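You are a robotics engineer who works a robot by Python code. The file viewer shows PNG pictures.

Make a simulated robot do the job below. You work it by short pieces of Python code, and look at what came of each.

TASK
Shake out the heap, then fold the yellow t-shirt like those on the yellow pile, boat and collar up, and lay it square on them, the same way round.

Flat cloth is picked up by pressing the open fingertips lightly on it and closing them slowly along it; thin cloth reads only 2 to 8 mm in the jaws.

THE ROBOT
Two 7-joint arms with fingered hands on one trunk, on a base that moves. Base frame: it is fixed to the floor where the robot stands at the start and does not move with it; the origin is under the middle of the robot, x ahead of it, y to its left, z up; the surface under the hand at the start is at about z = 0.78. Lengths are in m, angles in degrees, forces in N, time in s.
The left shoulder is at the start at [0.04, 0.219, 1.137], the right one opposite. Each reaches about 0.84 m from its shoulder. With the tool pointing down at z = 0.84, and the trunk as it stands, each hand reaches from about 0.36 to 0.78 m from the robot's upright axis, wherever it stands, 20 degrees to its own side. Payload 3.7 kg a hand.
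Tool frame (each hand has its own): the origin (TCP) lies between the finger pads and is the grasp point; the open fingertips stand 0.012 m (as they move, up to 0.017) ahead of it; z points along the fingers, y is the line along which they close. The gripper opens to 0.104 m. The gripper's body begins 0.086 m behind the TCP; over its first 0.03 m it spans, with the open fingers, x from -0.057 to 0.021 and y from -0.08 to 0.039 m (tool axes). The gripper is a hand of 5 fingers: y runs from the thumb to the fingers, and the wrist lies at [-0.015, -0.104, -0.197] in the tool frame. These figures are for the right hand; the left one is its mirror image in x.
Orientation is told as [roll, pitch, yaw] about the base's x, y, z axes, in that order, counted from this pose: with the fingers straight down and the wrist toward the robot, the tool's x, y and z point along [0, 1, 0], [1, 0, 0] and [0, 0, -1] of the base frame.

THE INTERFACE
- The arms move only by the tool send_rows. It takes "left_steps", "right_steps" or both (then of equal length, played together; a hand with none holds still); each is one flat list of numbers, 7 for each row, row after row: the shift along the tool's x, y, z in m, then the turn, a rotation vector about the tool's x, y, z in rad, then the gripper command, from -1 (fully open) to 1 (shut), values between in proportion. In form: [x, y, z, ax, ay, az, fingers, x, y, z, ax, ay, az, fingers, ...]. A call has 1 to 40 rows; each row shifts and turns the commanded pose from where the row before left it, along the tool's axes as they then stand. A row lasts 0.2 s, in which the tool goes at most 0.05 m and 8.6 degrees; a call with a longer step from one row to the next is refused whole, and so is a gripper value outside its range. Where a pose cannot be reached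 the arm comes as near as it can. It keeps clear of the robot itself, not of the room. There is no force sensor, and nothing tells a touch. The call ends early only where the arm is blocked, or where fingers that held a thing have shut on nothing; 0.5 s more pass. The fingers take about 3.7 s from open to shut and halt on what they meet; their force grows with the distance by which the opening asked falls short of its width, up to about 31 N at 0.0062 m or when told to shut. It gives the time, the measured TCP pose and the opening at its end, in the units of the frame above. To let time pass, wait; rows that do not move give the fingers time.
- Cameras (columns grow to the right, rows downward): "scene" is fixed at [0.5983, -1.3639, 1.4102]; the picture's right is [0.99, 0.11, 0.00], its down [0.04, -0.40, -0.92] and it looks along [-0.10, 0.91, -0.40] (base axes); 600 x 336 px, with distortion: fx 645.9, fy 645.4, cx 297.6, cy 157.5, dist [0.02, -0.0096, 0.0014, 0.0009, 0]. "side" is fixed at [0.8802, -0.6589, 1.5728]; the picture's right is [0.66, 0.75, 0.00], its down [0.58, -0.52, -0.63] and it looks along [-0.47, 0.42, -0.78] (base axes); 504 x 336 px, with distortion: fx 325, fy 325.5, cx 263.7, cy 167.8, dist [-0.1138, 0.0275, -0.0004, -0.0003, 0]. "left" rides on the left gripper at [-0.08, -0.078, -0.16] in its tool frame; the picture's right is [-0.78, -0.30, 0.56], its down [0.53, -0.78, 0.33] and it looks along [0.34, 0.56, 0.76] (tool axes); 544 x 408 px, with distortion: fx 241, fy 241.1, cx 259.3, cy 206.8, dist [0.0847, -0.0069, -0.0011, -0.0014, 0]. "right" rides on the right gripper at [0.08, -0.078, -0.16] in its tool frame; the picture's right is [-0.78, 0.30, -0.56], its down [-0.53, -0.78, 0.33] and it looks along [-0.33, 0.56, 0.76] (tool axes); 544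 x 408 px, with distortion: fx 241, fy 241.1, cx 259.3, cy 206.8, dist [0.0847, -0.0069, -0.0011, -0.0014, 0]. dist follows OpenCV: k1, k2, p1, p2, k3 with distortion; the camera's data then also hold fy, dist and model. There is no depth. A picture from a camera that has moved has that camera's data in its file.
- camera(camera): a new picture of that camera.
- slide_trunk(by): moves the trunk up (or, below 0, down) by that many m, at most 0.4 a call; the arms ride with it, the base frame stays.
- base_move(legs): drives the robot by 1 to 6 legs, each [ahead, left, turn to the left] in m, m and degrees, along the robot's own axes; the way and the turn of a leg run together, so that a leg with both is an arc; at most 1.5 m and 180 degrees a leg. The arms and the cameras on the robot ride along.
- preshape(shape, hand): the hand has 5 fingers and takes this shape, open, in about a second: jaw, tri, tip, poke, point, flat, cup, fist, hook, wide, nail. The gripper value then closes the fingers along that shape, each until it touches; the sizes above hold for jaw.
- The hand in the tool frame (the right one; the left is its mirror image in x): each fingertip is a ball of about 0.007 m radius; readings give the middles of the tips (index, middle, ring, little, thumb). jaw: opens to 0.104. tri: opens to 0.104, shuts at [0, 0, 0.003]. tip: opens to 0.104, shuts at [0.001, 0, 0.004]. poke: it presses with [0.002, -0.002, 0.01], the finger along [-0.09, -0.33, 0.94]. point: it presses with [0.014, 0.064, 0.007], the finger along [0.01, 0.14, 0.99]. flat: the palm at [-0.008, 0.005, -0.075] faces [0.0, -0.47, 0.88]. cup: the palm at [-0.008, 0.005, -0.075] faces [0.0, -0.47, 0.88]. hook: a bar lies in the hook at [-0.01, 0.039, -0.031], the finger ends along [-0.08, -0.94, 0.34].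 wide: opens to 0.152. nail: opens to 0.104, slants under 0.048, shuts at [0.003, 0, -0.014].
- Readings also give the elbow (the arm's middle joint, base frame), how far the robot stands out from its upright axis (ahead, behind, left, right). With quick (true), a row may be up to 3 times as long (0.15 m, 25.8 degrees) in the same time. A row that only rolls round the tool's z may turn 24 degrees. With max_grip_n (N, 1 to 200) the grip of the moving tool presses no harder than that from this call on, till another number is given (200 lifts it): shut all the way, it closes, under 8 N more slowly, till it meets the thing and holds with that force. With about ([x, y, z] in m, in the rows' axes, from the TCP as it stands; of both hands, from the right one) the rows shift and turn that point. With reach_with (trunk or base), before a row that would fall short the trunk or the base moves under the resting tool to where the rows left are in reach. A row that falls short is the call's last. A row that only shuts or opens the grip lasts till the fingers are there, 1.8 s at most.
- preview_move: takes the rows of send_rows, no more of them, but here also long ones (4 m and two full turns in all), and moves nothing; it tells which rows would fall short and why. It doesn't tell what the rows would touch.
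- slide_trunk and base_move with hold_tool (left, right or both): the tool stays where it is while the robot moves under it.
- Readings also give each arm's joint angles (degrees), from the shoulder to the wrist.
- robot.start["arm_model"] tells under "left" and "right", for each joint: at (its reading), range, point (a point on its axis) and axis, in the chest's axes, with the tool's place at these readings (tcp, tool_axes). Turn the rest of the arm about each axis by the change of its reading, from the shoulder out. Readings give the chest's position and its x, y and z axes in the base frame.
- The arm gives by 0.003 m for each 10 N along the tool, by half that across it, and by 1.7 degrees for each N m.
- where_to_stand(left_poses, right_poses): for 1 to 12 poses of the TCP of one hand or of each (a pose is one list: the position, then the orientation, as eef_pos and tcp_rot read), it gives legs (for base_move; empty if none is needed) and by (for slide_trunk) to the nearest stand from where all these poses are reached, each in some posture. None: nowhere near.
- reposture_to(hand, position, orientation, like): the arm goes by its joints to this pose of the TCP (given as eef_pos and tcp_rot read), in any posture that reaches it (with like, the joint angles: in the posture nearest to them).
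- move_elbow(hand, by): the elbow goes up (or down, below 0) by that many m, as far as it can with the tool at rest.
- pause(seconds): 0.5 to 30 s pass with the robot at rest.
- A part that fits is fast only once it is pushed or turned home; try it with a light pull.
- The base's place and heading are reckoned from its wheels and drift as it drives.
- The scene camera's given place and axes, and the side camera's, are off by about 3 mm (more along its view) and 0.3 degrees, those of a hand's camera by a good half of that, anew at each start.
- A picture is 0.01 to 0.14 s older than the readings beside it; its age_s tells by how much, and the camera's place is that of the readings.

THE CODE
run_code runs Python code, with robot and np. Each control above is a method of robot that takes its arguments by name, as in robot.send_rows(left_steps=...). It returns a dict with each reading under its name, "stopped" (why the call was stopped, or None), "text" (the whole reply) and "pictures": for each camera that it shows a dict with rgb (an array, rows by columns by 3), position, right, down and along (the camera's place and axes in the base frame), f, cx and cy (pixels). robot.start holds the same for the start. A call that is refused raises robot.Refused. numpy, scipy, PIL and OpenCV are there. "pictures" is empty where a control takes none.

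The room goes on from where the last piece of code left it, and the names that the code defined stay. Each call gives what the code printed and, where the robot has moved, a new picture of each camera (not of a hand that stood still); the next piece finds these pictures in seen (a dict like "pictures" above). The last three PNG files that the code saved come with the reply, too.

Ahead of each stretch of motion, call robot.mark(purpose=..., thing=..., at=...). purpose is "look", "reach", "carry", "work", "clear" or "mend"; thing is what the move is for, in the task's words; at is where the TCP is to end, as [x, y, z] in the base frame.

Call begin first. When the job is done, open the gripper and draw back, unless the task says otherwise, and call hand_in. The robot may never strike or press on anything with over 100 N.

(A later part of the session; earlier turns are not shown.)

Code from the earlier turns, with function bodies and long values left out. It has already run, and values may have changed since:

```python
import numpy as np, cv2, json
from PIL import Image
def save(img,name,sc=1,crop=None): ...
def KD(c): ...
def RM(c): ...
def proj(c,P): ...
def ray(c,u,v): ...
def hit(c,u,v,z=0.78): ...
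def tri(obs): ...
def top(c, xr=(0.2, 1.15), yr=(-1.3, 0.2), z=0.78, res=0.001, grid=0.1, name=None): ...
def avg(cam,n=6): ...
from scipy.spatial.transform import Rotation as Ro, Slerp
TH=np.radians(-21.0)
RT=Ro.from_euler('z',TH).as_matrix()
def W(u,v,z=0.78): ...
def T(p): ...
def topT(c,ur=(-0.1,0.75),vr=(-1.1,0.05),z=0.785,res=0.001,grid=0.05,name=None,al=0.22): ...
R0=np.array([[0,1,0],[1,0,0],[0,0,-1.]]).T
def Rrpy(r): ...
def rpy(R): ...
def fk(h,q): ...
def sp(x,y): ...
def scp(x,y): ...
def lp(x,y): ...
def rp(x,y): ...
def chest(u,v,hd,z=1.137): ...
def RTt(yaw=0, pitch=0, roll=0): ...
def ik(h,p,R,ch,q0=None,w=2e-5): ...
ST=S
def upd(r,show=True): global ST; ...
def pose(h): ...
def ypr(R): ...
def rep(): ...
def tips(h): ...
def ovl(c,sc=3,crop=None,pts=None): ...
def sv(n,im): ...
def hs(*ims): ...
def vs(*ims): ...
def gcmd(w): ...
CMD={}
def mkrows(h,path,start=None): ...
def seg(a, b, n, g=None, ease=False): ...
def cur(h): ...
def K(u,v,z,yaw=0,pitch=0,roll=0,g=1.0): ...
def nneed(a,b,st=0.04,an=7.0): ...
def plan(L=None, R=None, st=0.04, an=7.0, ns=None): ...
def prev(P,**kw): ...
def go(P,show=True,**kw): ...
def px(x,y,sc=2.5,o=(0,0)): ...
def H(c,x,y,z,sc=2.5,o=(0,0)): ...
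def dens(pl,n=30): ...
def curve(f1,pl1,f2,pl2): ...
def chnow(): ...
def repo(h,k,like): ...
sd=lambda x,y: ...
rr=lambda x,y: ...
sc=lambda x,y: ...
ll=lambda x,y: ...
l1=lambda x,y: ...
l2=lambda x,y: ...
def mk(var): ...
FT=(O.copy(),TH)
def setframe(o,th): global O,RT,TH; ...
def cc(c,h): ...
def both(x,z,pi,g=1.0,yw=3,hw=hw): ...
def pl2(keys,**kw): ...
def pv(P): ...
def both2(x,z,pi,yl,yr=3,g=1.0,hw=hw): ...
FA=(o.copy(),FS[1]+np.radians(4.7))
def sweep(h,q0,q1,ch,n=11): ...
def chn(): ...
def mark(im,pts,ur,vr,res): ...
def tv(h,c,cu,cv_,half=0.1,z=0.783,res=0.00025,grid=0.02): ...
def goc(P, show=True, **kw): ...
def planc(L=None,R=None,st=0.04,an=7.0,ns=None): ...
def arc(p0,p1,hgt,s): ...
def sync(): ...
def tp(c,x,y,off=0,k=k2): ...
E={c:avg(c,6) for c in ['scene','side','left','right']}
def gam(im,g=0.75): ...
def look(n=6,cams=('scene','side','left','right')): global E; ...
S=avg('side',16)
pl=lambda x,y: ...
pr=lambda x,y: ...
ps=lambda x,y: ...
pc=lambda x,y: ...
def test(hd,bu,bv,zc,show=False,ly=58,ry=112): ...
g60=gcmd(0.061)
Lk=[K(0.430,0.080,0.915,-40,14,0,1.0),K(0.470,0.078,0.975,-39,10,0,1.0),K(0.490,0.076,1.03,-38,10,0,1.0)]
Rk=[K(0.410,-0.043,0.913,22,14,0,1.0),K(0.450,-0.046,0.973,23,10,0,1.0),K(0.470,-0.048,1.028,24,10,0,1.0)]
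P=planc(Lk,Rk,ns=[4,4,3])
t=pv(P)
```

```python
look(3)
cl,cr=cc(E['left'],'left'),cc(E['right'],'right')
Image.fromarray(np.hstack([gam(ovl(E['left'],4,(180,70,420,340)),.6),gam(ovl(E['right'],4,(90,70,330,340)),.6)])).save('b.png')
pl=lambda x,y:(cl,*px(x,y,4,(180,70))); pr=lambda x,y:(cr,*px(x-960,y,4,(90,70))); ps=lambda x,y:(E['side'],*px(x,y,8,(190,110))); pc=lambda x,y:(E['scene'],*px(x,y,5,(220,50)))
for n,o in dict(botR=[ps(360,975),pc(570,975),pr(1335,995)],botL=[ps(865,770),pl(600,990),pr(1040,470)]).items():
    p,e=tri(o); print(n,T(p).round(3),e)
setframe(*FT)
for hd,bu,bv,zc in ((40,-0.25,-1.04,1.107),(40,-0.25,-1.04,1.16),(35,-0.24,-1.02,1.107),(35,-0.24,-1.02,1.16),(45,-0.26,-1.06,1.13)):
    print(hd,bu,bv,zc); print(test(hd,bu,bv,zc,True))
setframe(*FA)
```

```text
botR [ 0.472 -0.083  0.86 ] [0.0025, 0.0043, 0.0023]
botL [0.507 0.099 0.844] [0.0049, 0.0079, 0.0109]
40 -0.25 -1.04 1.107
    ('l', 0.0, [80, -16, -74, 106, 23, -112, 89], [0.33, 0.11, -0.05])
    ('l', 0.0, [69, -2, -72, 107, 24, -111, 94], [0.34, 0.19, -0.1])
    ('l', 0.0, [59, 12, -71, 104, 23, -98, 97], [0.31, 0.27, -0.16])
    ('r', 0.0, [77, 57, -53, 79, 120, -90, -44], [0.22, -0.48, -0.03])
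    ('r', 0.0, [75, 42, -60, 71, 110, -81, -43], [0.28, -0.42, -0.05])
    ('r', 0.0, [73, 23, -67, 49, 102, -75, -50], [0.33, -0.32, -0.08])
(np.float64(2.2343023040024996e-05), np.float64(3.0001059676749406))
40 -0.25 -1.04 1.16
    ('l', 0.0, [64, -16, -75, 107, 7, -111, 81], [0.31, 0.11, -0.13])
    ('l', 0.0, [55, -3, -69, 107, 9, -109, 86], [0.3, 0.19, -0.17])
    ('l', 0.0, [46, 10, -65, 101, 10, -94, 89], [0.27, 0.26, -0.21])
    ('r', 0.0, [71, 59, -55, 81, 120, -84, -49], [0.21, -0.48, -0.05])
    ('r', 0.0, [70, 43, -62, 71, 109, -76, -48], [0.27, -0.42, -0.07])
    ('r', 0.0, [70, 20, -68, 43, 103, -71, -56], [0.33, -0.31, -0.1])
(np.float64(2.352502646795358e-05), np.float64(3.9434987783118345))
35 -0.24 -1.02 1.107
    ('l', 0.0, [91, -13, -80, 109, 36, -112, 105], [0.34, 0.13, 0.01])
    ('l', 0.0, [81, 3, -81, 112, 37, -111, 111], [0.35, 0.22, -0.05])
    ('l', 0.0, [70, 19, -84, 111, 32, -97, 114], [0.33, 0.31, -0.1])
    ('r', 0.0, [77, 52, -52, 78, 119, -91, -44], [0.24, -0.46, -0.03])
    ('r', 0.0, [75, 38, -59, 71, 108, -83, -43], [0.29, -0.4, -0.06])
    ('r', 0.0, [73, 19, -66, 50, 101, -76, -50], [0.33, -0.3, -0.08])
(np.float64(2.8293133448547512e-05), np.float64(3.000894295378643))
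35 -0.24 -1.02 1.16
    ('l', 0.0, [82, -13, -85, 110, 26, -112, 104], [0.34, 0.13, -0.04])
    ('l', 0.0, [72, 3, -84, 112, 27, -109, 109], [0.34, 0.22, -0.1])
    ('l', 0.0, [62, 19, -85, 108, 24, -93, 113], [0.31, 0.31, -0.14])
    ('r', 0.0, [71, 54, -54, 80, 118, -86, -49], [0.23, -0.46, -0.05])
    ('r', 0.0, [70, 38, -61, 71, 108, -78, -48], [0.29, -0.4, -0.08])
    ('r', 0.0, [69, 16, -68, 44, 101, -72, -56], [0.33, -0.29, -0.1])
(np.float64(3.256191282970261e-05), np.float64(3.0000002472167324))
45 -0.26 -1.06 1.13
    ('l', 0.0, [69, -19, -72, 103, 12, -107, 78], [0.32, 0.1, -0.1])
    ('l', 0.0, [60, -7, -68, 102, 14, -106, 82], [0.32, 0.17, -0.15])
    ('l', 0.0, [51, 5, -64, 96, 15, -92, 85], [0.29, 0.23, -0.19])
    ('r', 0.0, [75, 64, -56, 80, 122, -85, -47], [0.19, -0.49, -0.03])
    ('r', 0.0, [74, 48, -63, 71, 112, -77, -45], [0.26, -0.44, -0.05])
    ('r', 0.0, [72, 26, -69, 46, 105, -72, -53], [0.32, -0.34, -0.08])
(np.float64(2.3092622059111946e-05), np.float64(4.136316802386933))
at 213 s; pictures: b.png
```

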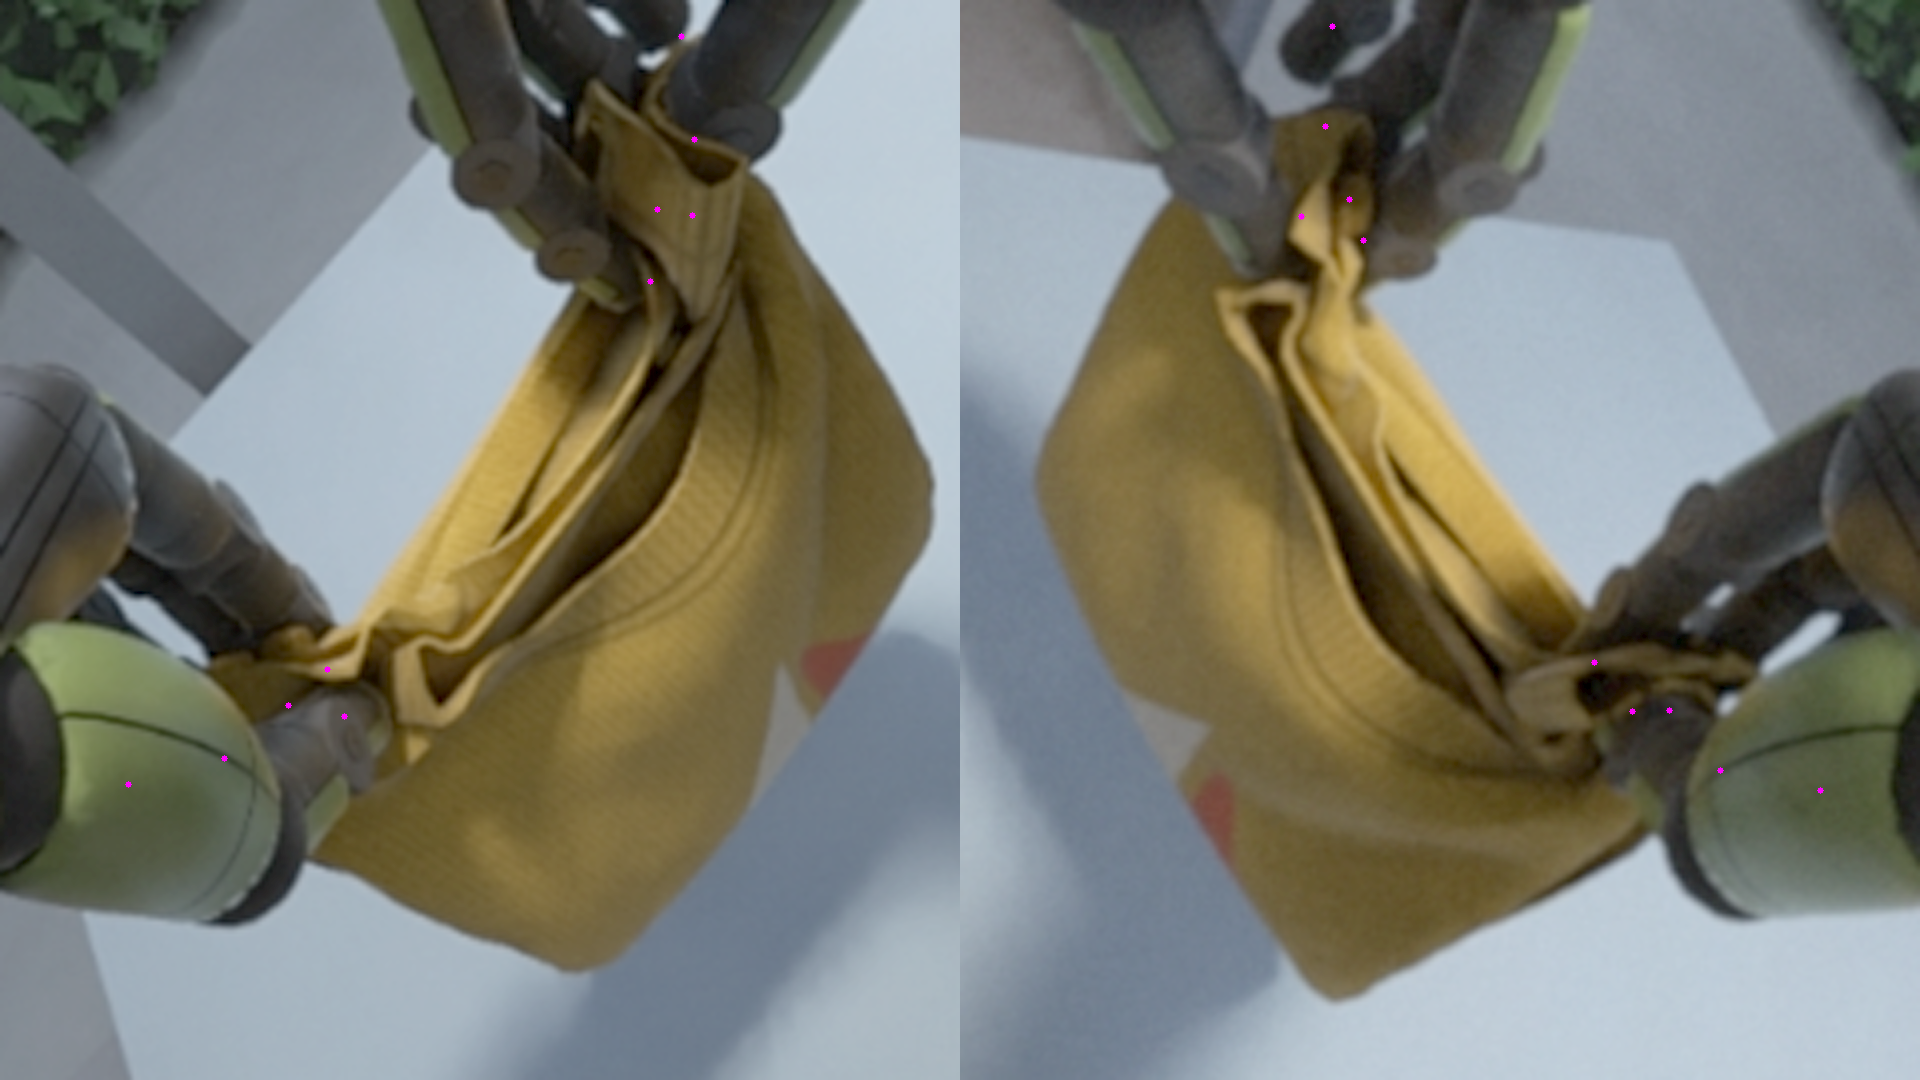

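```python
def virt(bu,bv,hd):
    b=ST['robot x, y, heading']; th=np.radians(b[2]-hd); Rv=Ro.from_euler('z',th).as_matrix()
    setframe((np.array([b[0],b[1],0])-Rv@np.array([bu,bv,0]))[:2],th)
def ypr(h):
    p,R=CMD[h][:2]; e=Ro.from_matrix(RT.T@R@R0.T).as_euler('ZYX',degrees=True); return np.array([e[0],-e[1],e[2]])
def pair(c,phi,s,oL,oR,g=1.0,dz=0.0):
    n=np.array([-np.sin(np.radians(phi)),np.cos(np.radians(phi)),0]); c=np.array(c,float)
    return K(*(c+n*s/2+[0,0,dz/2]),phi+oL[0],oL[1],oL[2],g),K(*(c-n*s/2-[0,0,dz/2]),phi+oR[0],oR[1],oR[2],g)
def state():
    a,b=T(CMD['left'][0]),T(CMD['right'][0]); d=a-b; phi=np.degrees(np.arctan2(d[1],d[0]))-90
    oL,oR=ypr('left'),ypr('right'); oL[0]-=phi; oR[0]-=phi
    return np.r_[(a+b)/2,phi,np.hypot(d[0],d[1]),oL,oR]
def path(states,ns,g=1.0):
    Lk=[];Rk=[];s0=state()
    for s1,n in zip(states,ns):
        s1=np.array(s1,float)
        for i in range(1,n+1):
            s=s0+(s1-s0)*i/n; l,r=pair(s[:3],s[3],s[4],s[5:8],s[8:11],g); Lk.append(l);Rk.append(r)
        s0=s1
    return planc(Lk,Rk,ns=[1]*len(Lk))
for bu,bv,hd in ((-0.25,-1.04,40),(-0.26,-1.06,43),(-0.27,-1.08,43)):
    virt(bu,bv,hd); print(state().round(3))
    S1=[0.233,-0.935,1.02,92,0.126,-58,22,-10,20,10,10]
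    S2=[0.222,-0.84,0.93,92,0.126,-48,10,-12,20,5,10]
    S3=[0.213,-0.76,0.84,92,0.126,-38,0,-15,20,0,10]
    P=path([S1,S2,S3],[14,6,6]); print(bu,bv,hd,pv(P))
setframe(*FA)
```

```text
[  0.143  -0.691   1.029  31.238   0.126 -28.838  10.      0.     33.162
  10.      0.   ]
-0.25 -1.04 40 every row is in reach
[  0.114  -0.691   1.029  34.238   0.126 -28.838  10.      0.     33.162
  10.     -0.   ]
-0.26 -1.06 43 every row is in reach
[  0.104  -0.711   1.029  34.238   0.126 -28.838  10.      0.     33.162
  10.     -0.   ]
-0.27 -1.08 43 every row is in reach
at 213 s; pictures: scene, side
```

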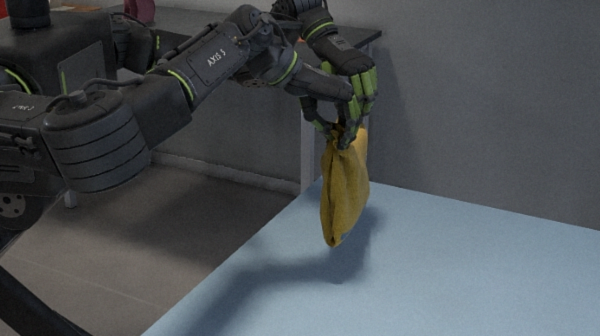

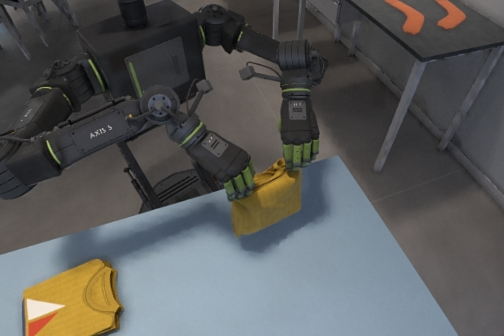

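```python
setframe(*FT)
b=ST['robot x, y, heading']; p0=T([b[0],b[1],0]); h0=b[2]-np.degrees(TH); tgt=np.array([-0.26,-1.05]); h1=42
dth=np.radians(h1-h0); a=np.radians(h0)+dth/2; D2=tgt-p0[:2]
d=np.array([[np.cos(a),np.sin(a)],[-np.sin(a),np.cos(a)]])@D2/(np.sin(dth/2)/(dth/2))
print(p0,h0,d,h1-h0)
robot.mark(purpose='carry',thing='folded yellow t-shirt',at=W(0.18,-0.73,1.028).tolist())
upd(robot.base_move(legs=[[float(d[0]),float(d[1]),float(h1-h0)]])); sync()
look(3)
Image.fromarray(np.hstack([cv2.resize(E[h]['rgb'],None,fx=1.8,fy=1.8,interpolation=cv2.INTER_CUBIC) for h in ['left','right']])).save('b.png')
Image.fromarray(gam(ovl(E['side'],6,(0,110,260,336)))).save('a.png')
```

```text
[-0.32224654 -0.50159881  0.        ] 19.5 [-0.22836319 -0.50637317] 22.5
t 216.2 stopped None base [-0.268 -1.035] 42.4 chest z 1.1059
Traceback (most recent call last):
  File "code100", line 7, in <module>
    upd(robot.base_move(legs=[[float(d[0]),float(d[1]),float(h1-h0)]])); sync()
    ~~~^^^^^^^^^^^^^^^^^^^^^^^^^^^^^^^^^^^^^^^^^^^^^^^^^^^^^^^^^^^^^^^^
  File "code6", line 6, in upd
    if show: rep()
             ~~~^^
  File "code6", line 14, in rep
    p,R=pose(h);print(' ',h,T(p).round(4),ypr(R).round(1),'w',ST[h+'_gripper_width'],'q',ST[h+'_joint angles'],'elb',T(ST[h+'_elbow']).round(2))
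                                          ~~~^^^
  File "code99", line 5, in ypr
    p,R=CMD[h][:2]; e=Ro.from_matrix(RT.T@R@R0.T).as_euler('ZYX',degrees=True); return np.array([e[0],-e[1],e[2]])
        ~~~^^^
TypeError: unhashable type: 'numpy.ndarray'
at 216 s; pictures: scene, right, left, side
```

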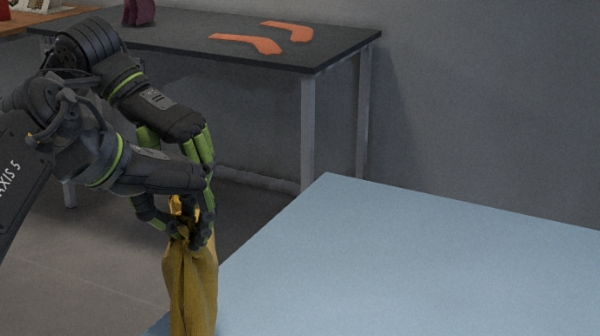

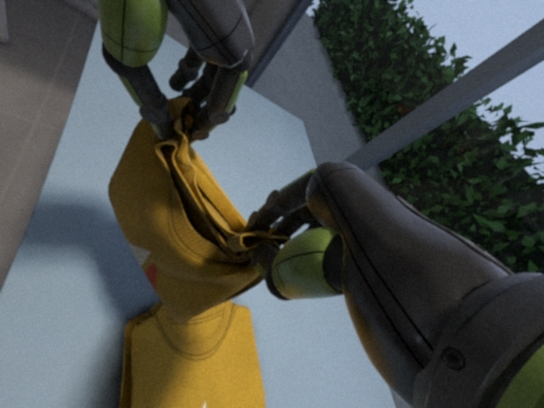

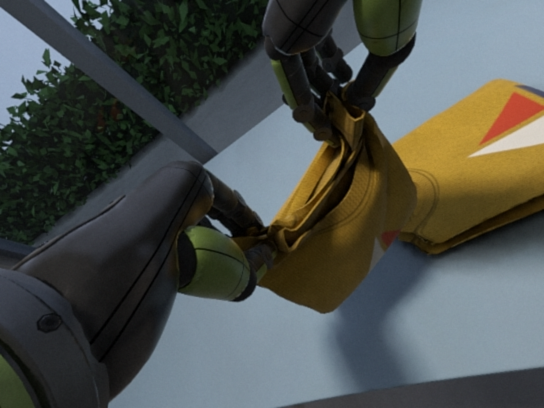

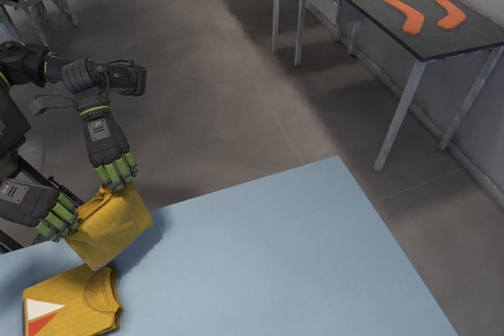

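```python
def ypr(R):
    if isinstance(R,str): R=CMD[R][1]
    e=Ro.from_matrix(RT.T@R@R0.T).as_euler('ZYX',degrees=True); return np.array([e[0],-e[1],e[2]])
sync(); rep()
look(5)
kp=dict(ur=(0.06,0.38),vr=(-1.0,-0.67),z=0.812,res=0.0005,grid=0.02)
Image.fromarray(np.hstack([topT(S,**kp),topT(E['left'],**kp),topT(E['right'],**kp)])).save('b.png')
Image.fromarray(gam(ovl(E['side'],6,(0,110,260,336)))).save('a.png')
Image.fromarray(np.hstack([gam(ovl(E['left'],5,(364,60,544,280))),gam(ovl(E['right'],5,(100,188,300,408)))])).save('c.png')
```

```text
t 216.2 stopped None base [-0.268 -1.035] 42.4 chest z 1.1059
  left [ 0.0784 -0.6148  1.029 ] [ 4.9  9.9 -0.3] w 0.0086 q [71.7, 31.0, -44.8, 103.0, 62.1, -83.5, 19.8] elb [-0.29 -0.55  1.03]
  right [ 0.147  -0.72    1.0272] [66.8  9.8  0.1] w 0.0032 q [100.4, 36.5, -83.8, 109.7, 65.4, -68.8, 54.3] elb [ 0.22 -1.12  1.16]
at 217 s; pictures: b.png, a.png, c.png
```

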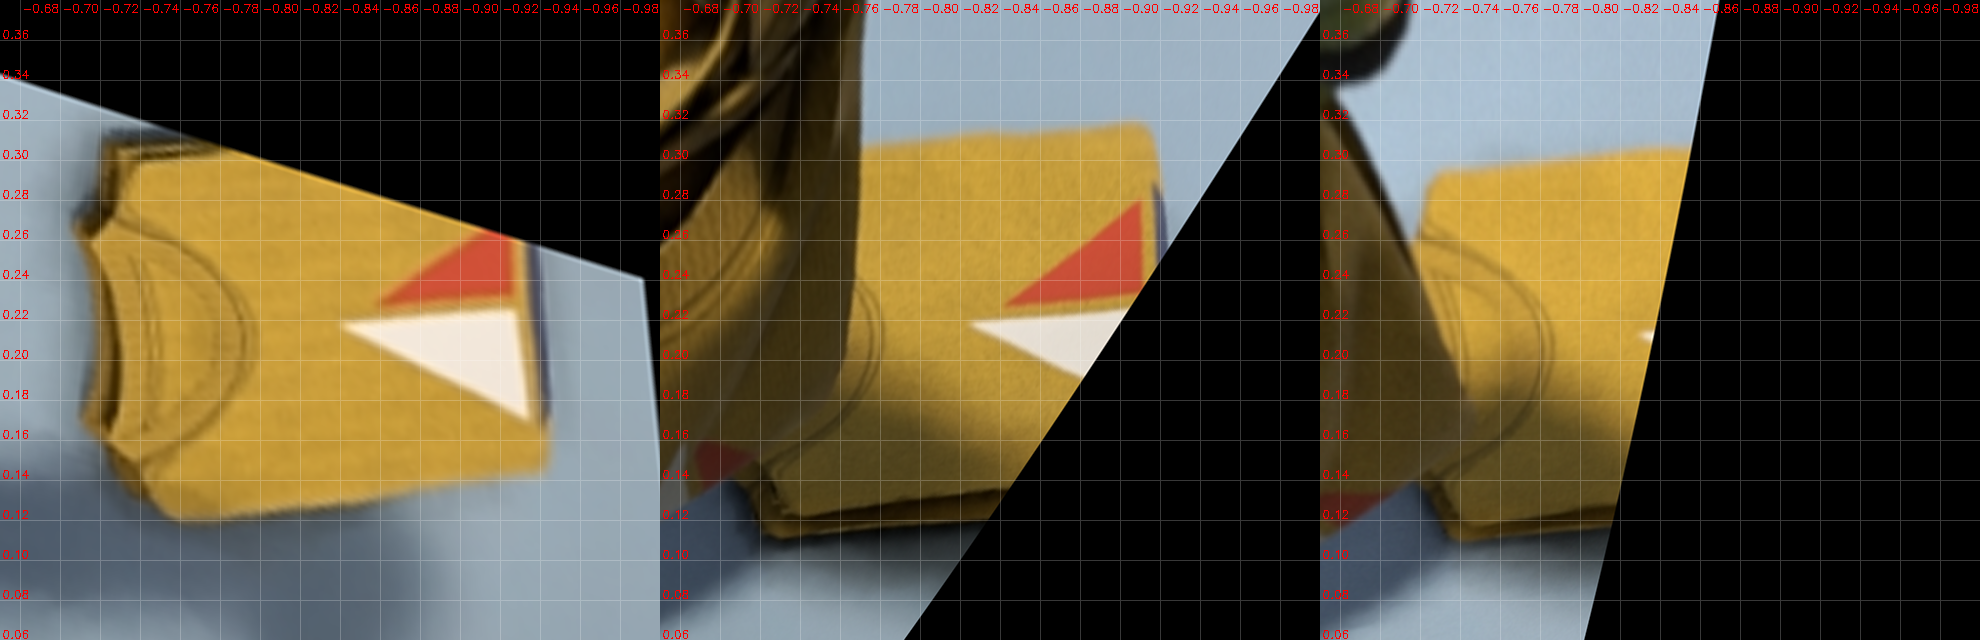

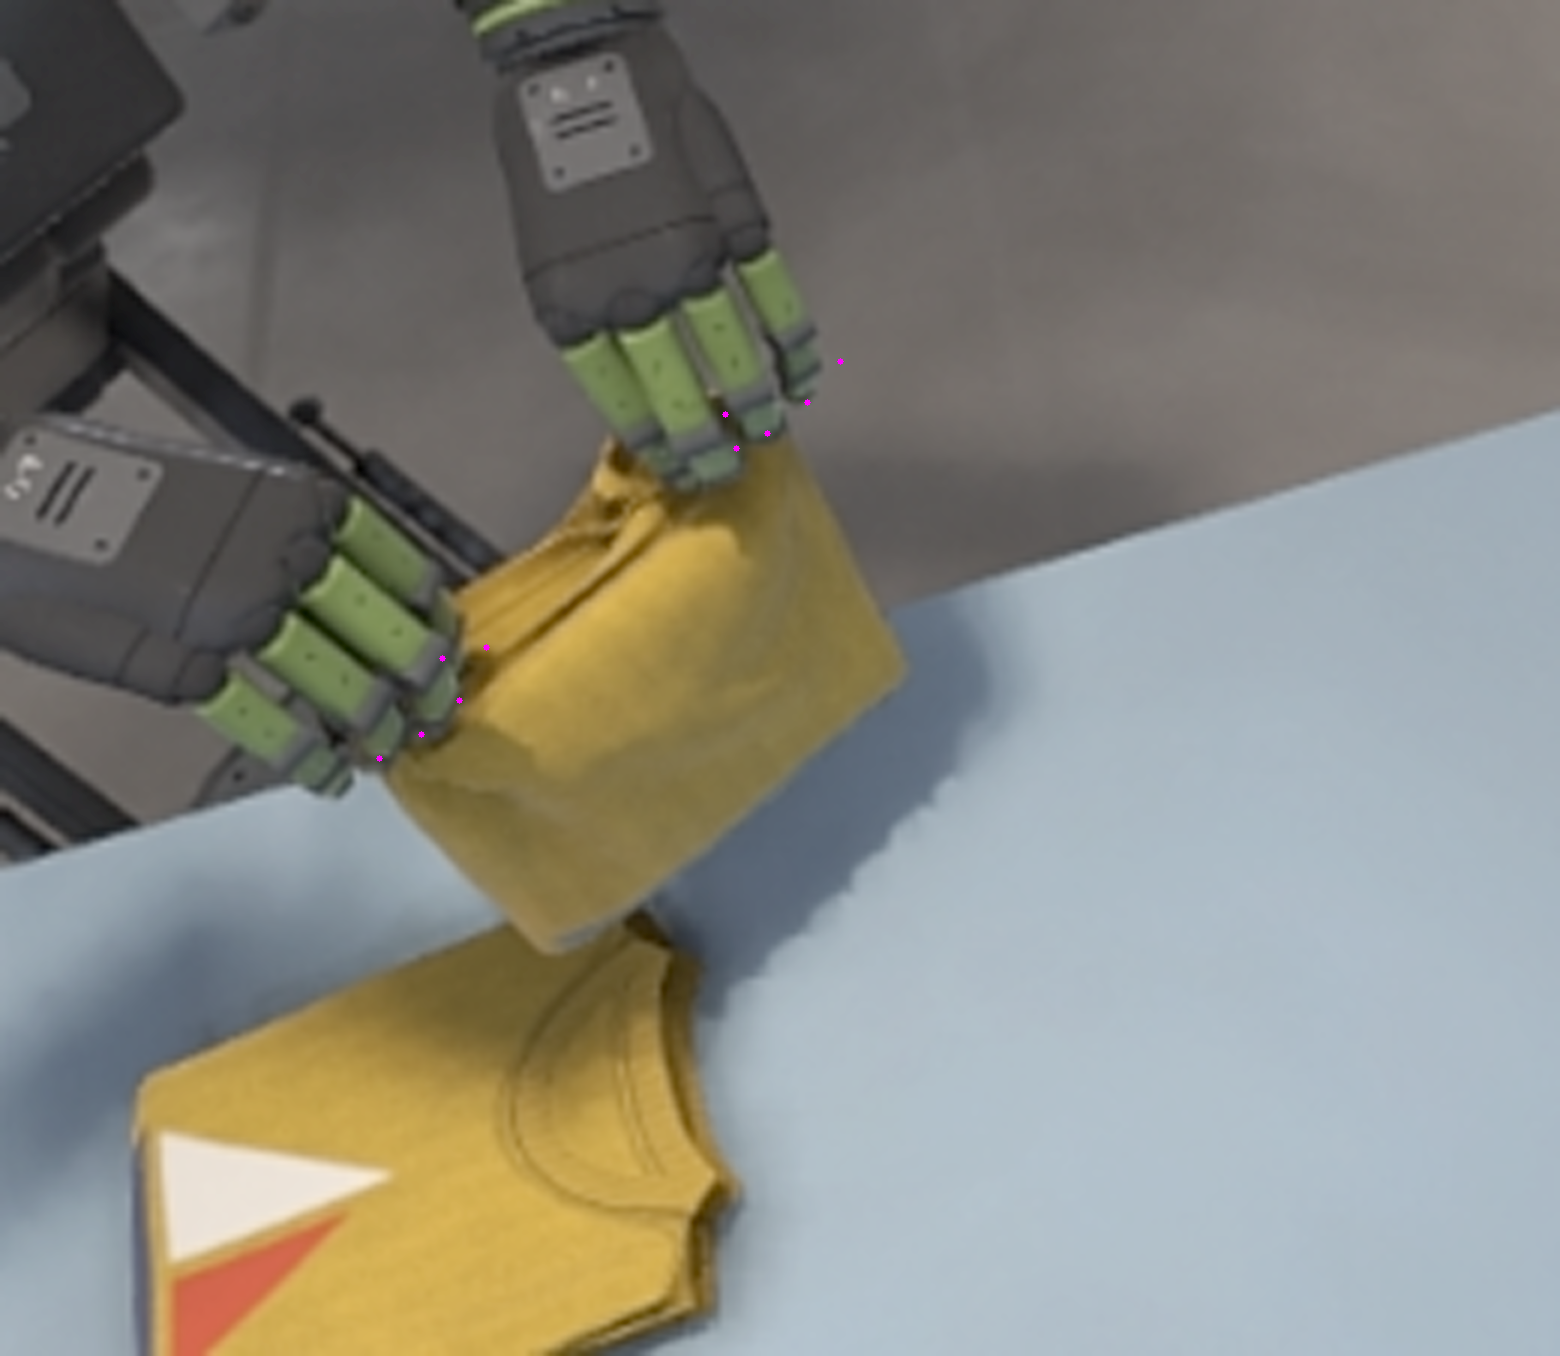

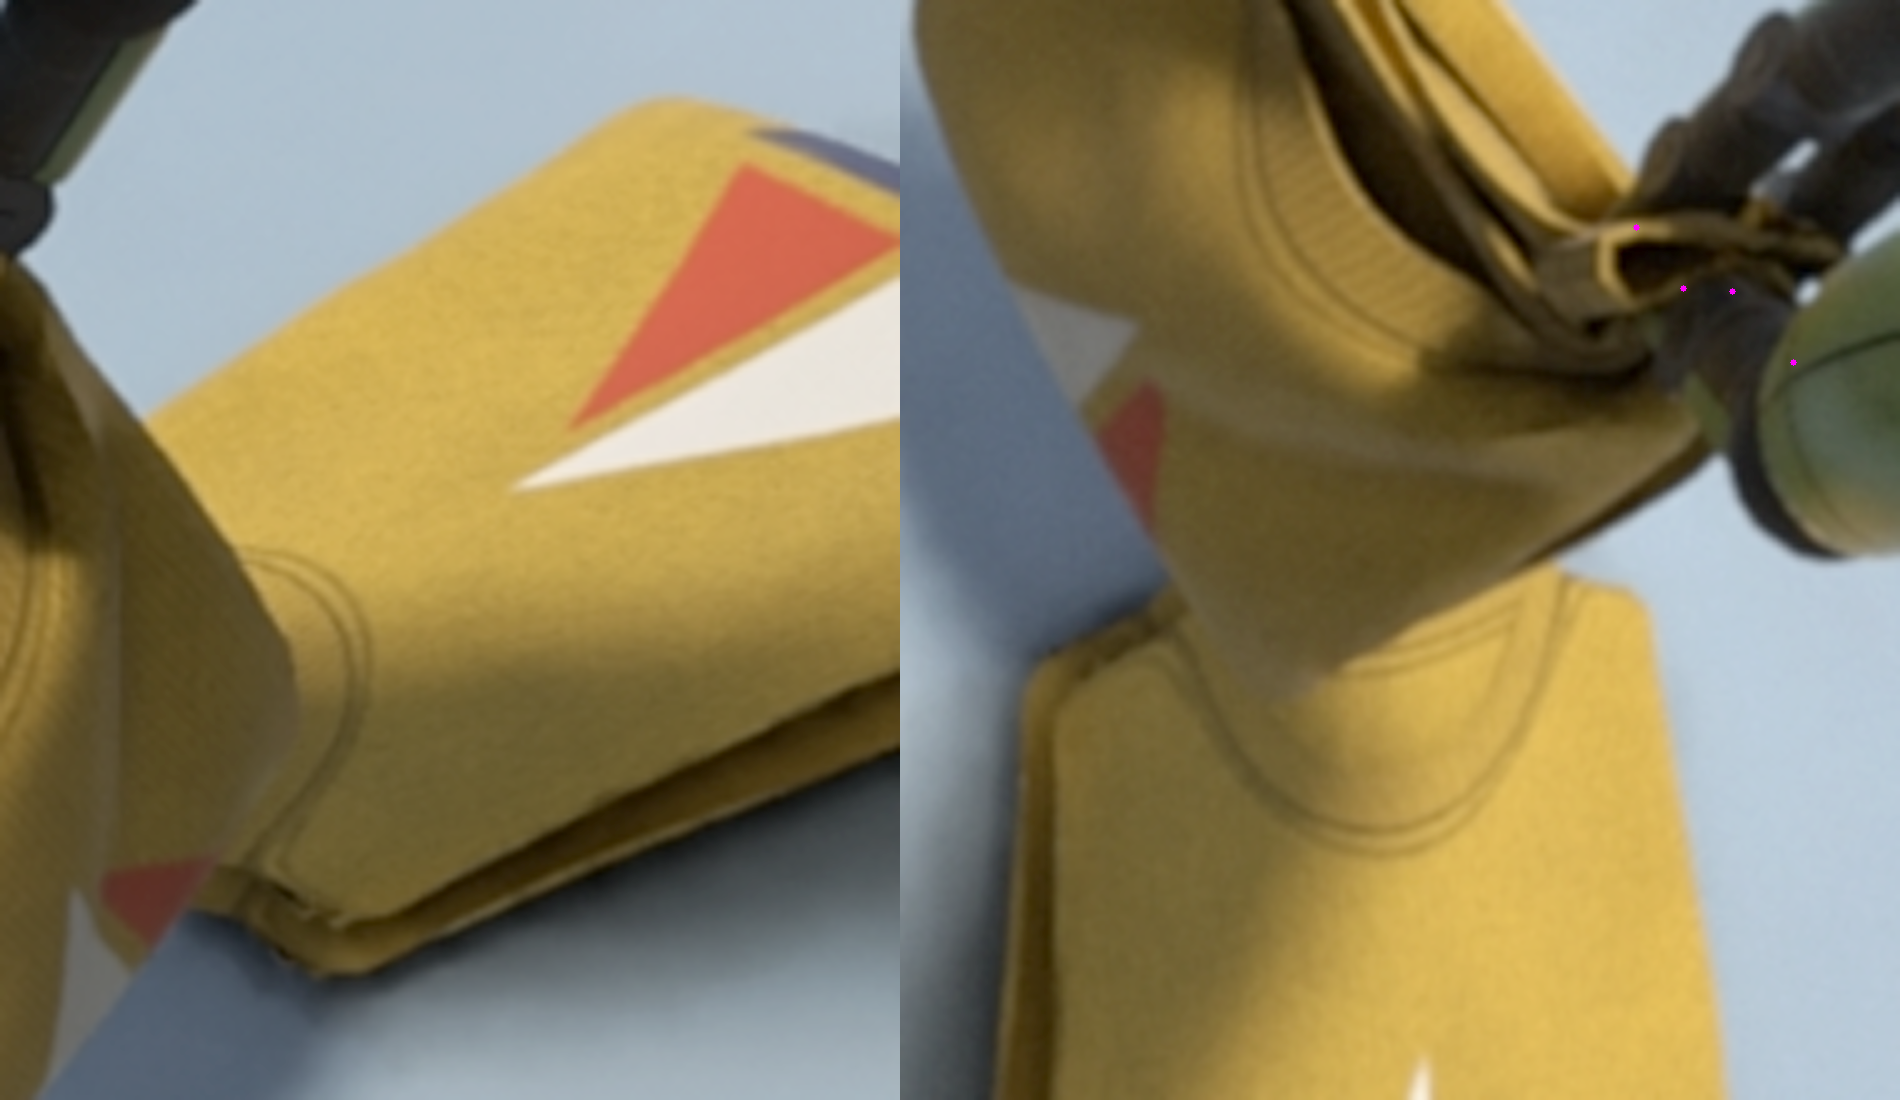

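```python
OFFB={'left':RT@np.array([0.001,0.016,0]),'right':RT@np.array([-0.003,0.013,0])}
phi=94.5; ax=np.array([np.cos(np.radians(96.3)),np.sin(np.radians(96.3))]); c0=np.array([0.233,-0.927])
def LS(x,h,oL,oR,s=0.122): return [*(c0+ax*x),0.814+h,phi,s,*oL,*oR]
S1=LS(0,0.205,(-52,20,-10),(22,10,8))
lay=[LS(0.008,0.180,(-52,19,-10),(22,10,8)),LS(0.05,0.163,(-50,15,-11),(22,6,8)),LS(0.10,0.136,(-47,10,-12),(21,2,9)),LS(0.14,0.095,(-43,4,-13),(20,-3,9)),LS(0.165,0.055,(-40,-3,-14),(19,-8,10)),LS(0.176,0.024,(-38,-8,-15),(18,-12,10))]
P=path([S1]+lay,[16,2,3,3,3,3,3]); print(pv(P))
P=path([S1],[18]); t=pv(P); print(t)
```

```text
every row is in reach
every row is in reach
at 217 s; pictures: scene, side
```

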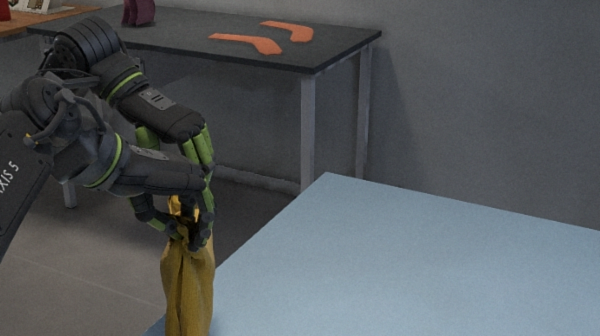

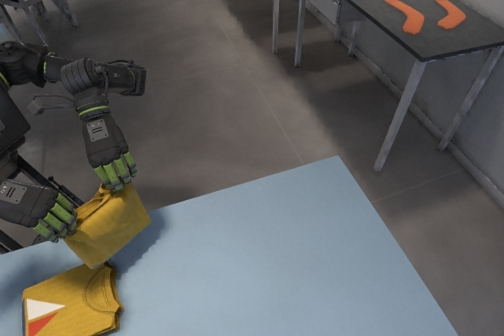

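```python
s0=state(); S1=np.array(S1); n=18
sts=[]
for i in range(1,n+1):
    t_=i/n; w=t_*t_*(3-2*t_); s=s0+(S1-s0)*w; s[2]+=0.008*np.sin(np.pi*t_); sts.append(s)
P=path(sts,[1]*n); t=pv(P); print(t)
if 'every row' in t:
    robot.mark(purpose='carry',thing='folded yellow t-shirt',at=P['right'][-1][0].tolist())
    goc(P)
    look(3)
    Image.fromarray(np.hstack([cv2.resize(E[h]['rgb'],None,fx=1.8,fy=1.8,interpolation=cv2.INTER_CUBIC) for h in ['left','right']])).save('b.png')
    Image.fromarray(gam(ovl(E['side'],6,(0,110,260,336)))).save('a.png')
    kq=dict(ur=(0.06,0.40),vr=(-1.05,-0.65),z=0.812,res=0.0005,grid=0.02)
    Image.fromarray(np.hstack([topT(cc(E['left'],'left'),**kq),topT(cc(E['right'],'right'),**kq)])).save('c.png')
```

```text
every row is in reach
t 222.1 stopped None base [-0.268 -1.035] 42.4 chest z 1.1051
  left [ 0.1729 -0.9333  1.0184] [42.3 20.1 -9.7] w 0.0083 q [106.7, -17.4, -89.7, 96.4, 49.1, -98.2, 113.8] elb [-0.1  -0.74  1.19]
  right [ 0.2943 -0.9238  1.0192] [116.4  10.2   7.9] w 0.0032 q [87.9, 59.8, -69.4, 74.8, 127.5, -87.2, -52.3] elb [ 0.22 -1.25  1.11]
at 223 s; pictures: scene, right, left, side, b.png, a.png, c.png
```

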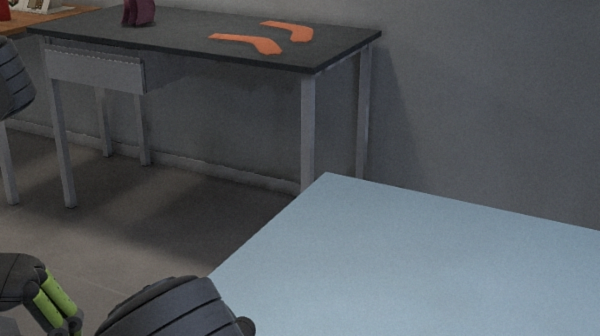

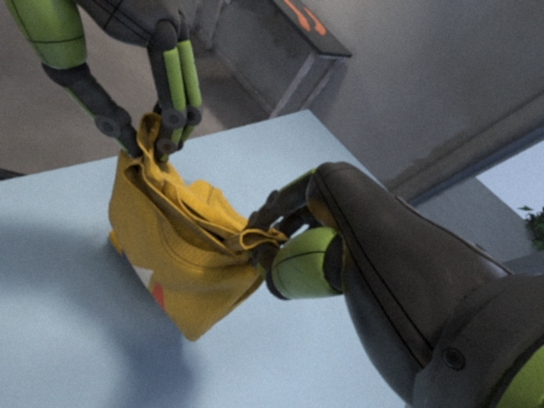

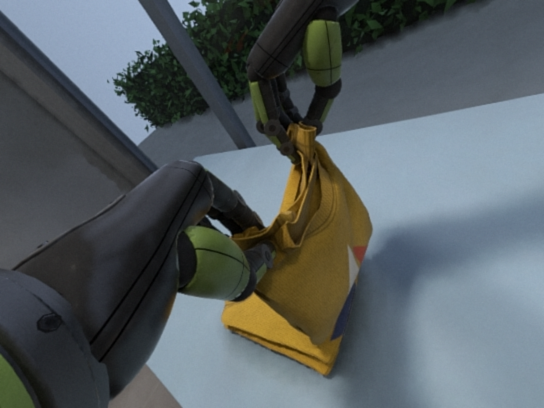

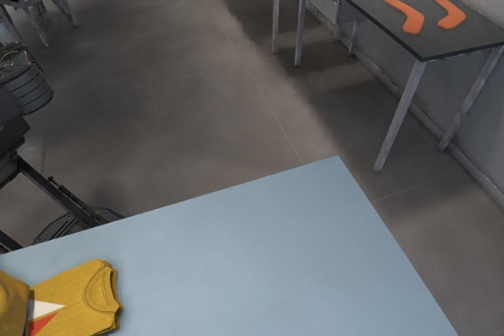

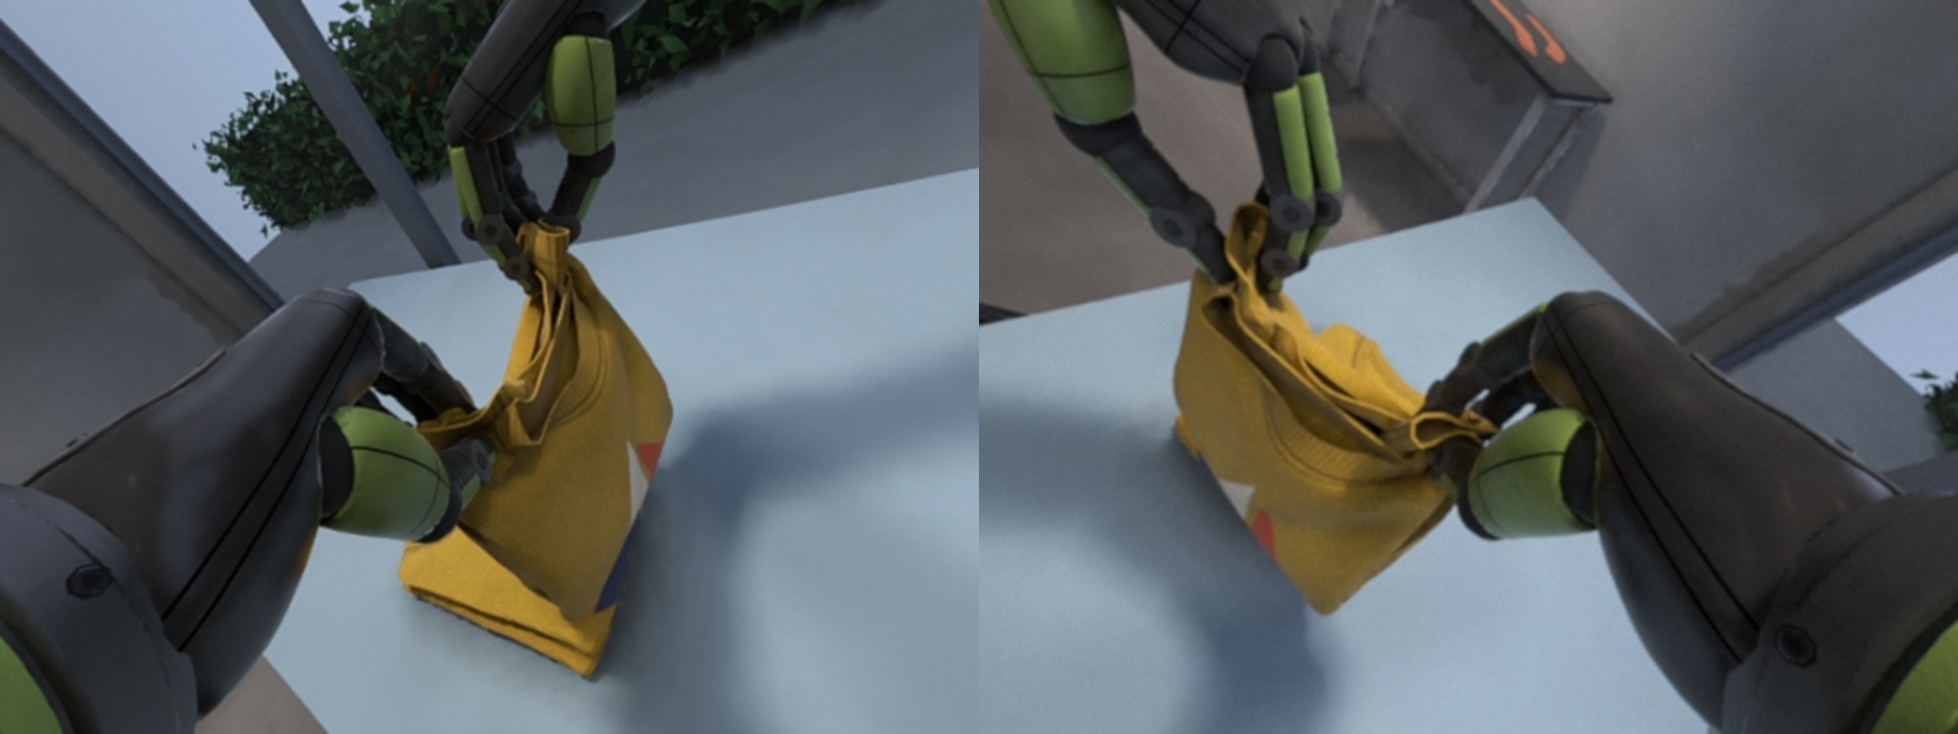

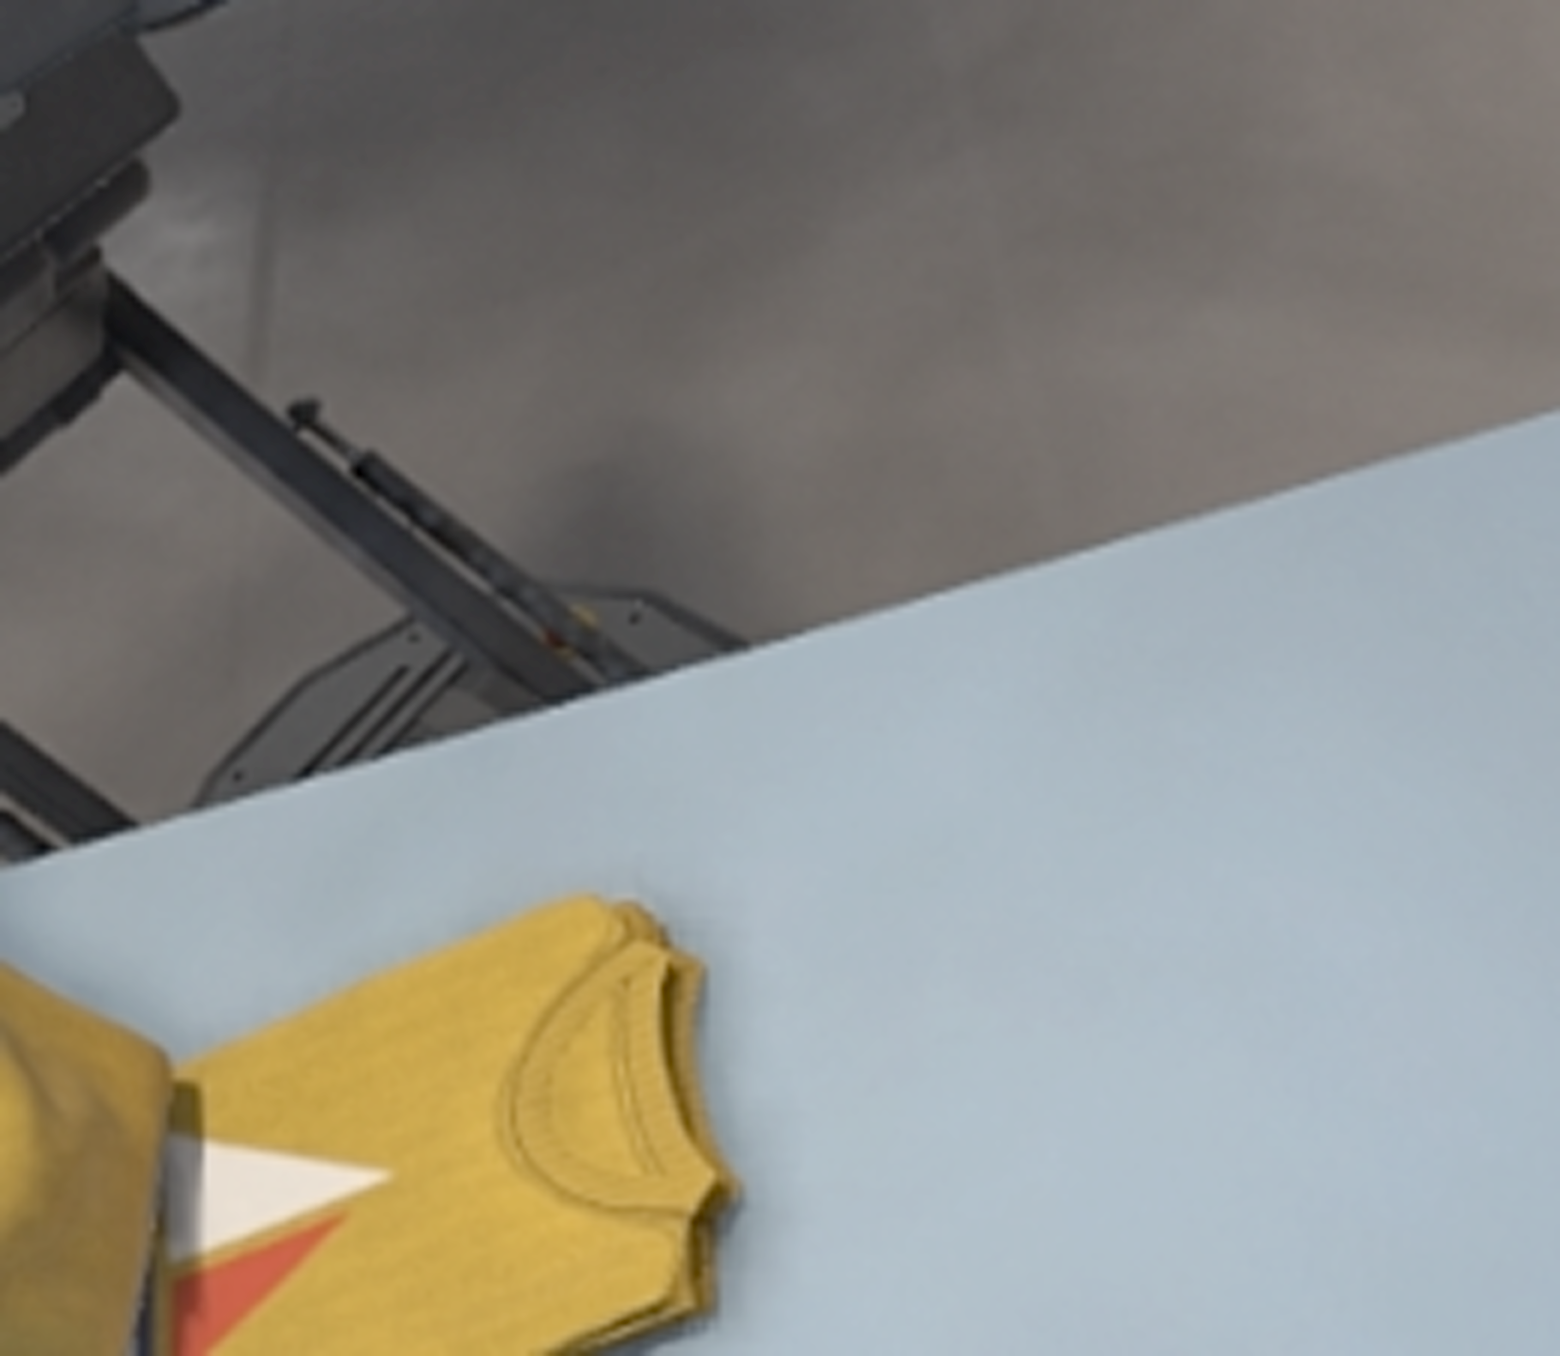

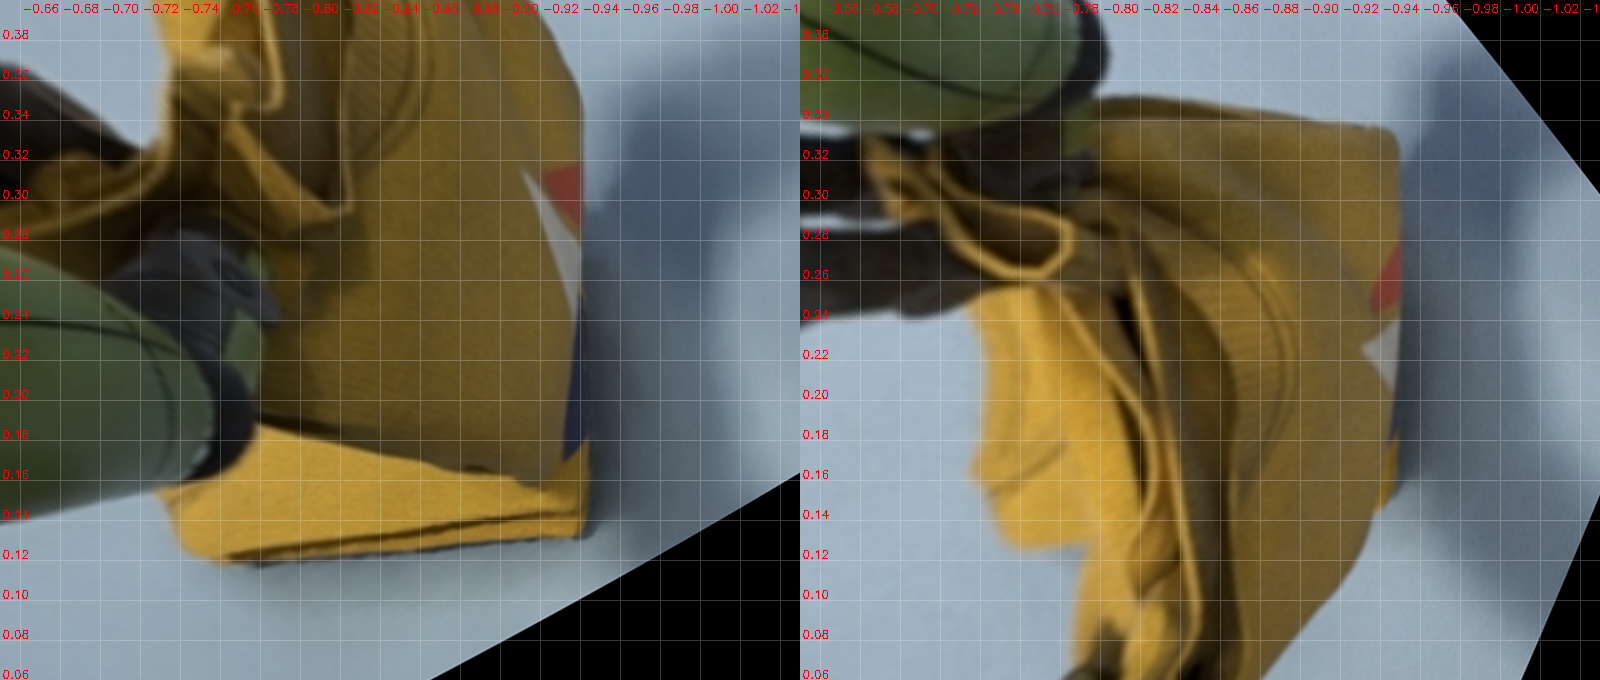

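```python
look(4,('left','right','side'))
cl,cr=cc(E['left'],'left'),cc(E['right'],'right')
Image.fromarray(np.hstack([gam(ovl(E['left'],5,(210,170,400,390)),.7),gam(ovl(E['right'],5,(90,140,280,360)),.7)])).save('b.png')
Image.fromarray(gam(ovl(E['side'],10,(0,240,130,336)))).save('a.png')
for n,o in dict(near=[(E['side'],*px(170,1078,6,(0,110))),(cl,*px(582,617,1.8))],far=[(cr,*px(1325-979,612,1.8)),(cl,*px(672,412,1.8))]).items():
    p,e=tri(o); print(n,T(p).round(3),e)
```

```text
near [ 0.158 -0.927  0.823] [0.0044, 0.0044]
far [ 0.329 -0.954  0.844] [0.0011, 0.0011]
at 223 s; pictures: b.png, a.png
```

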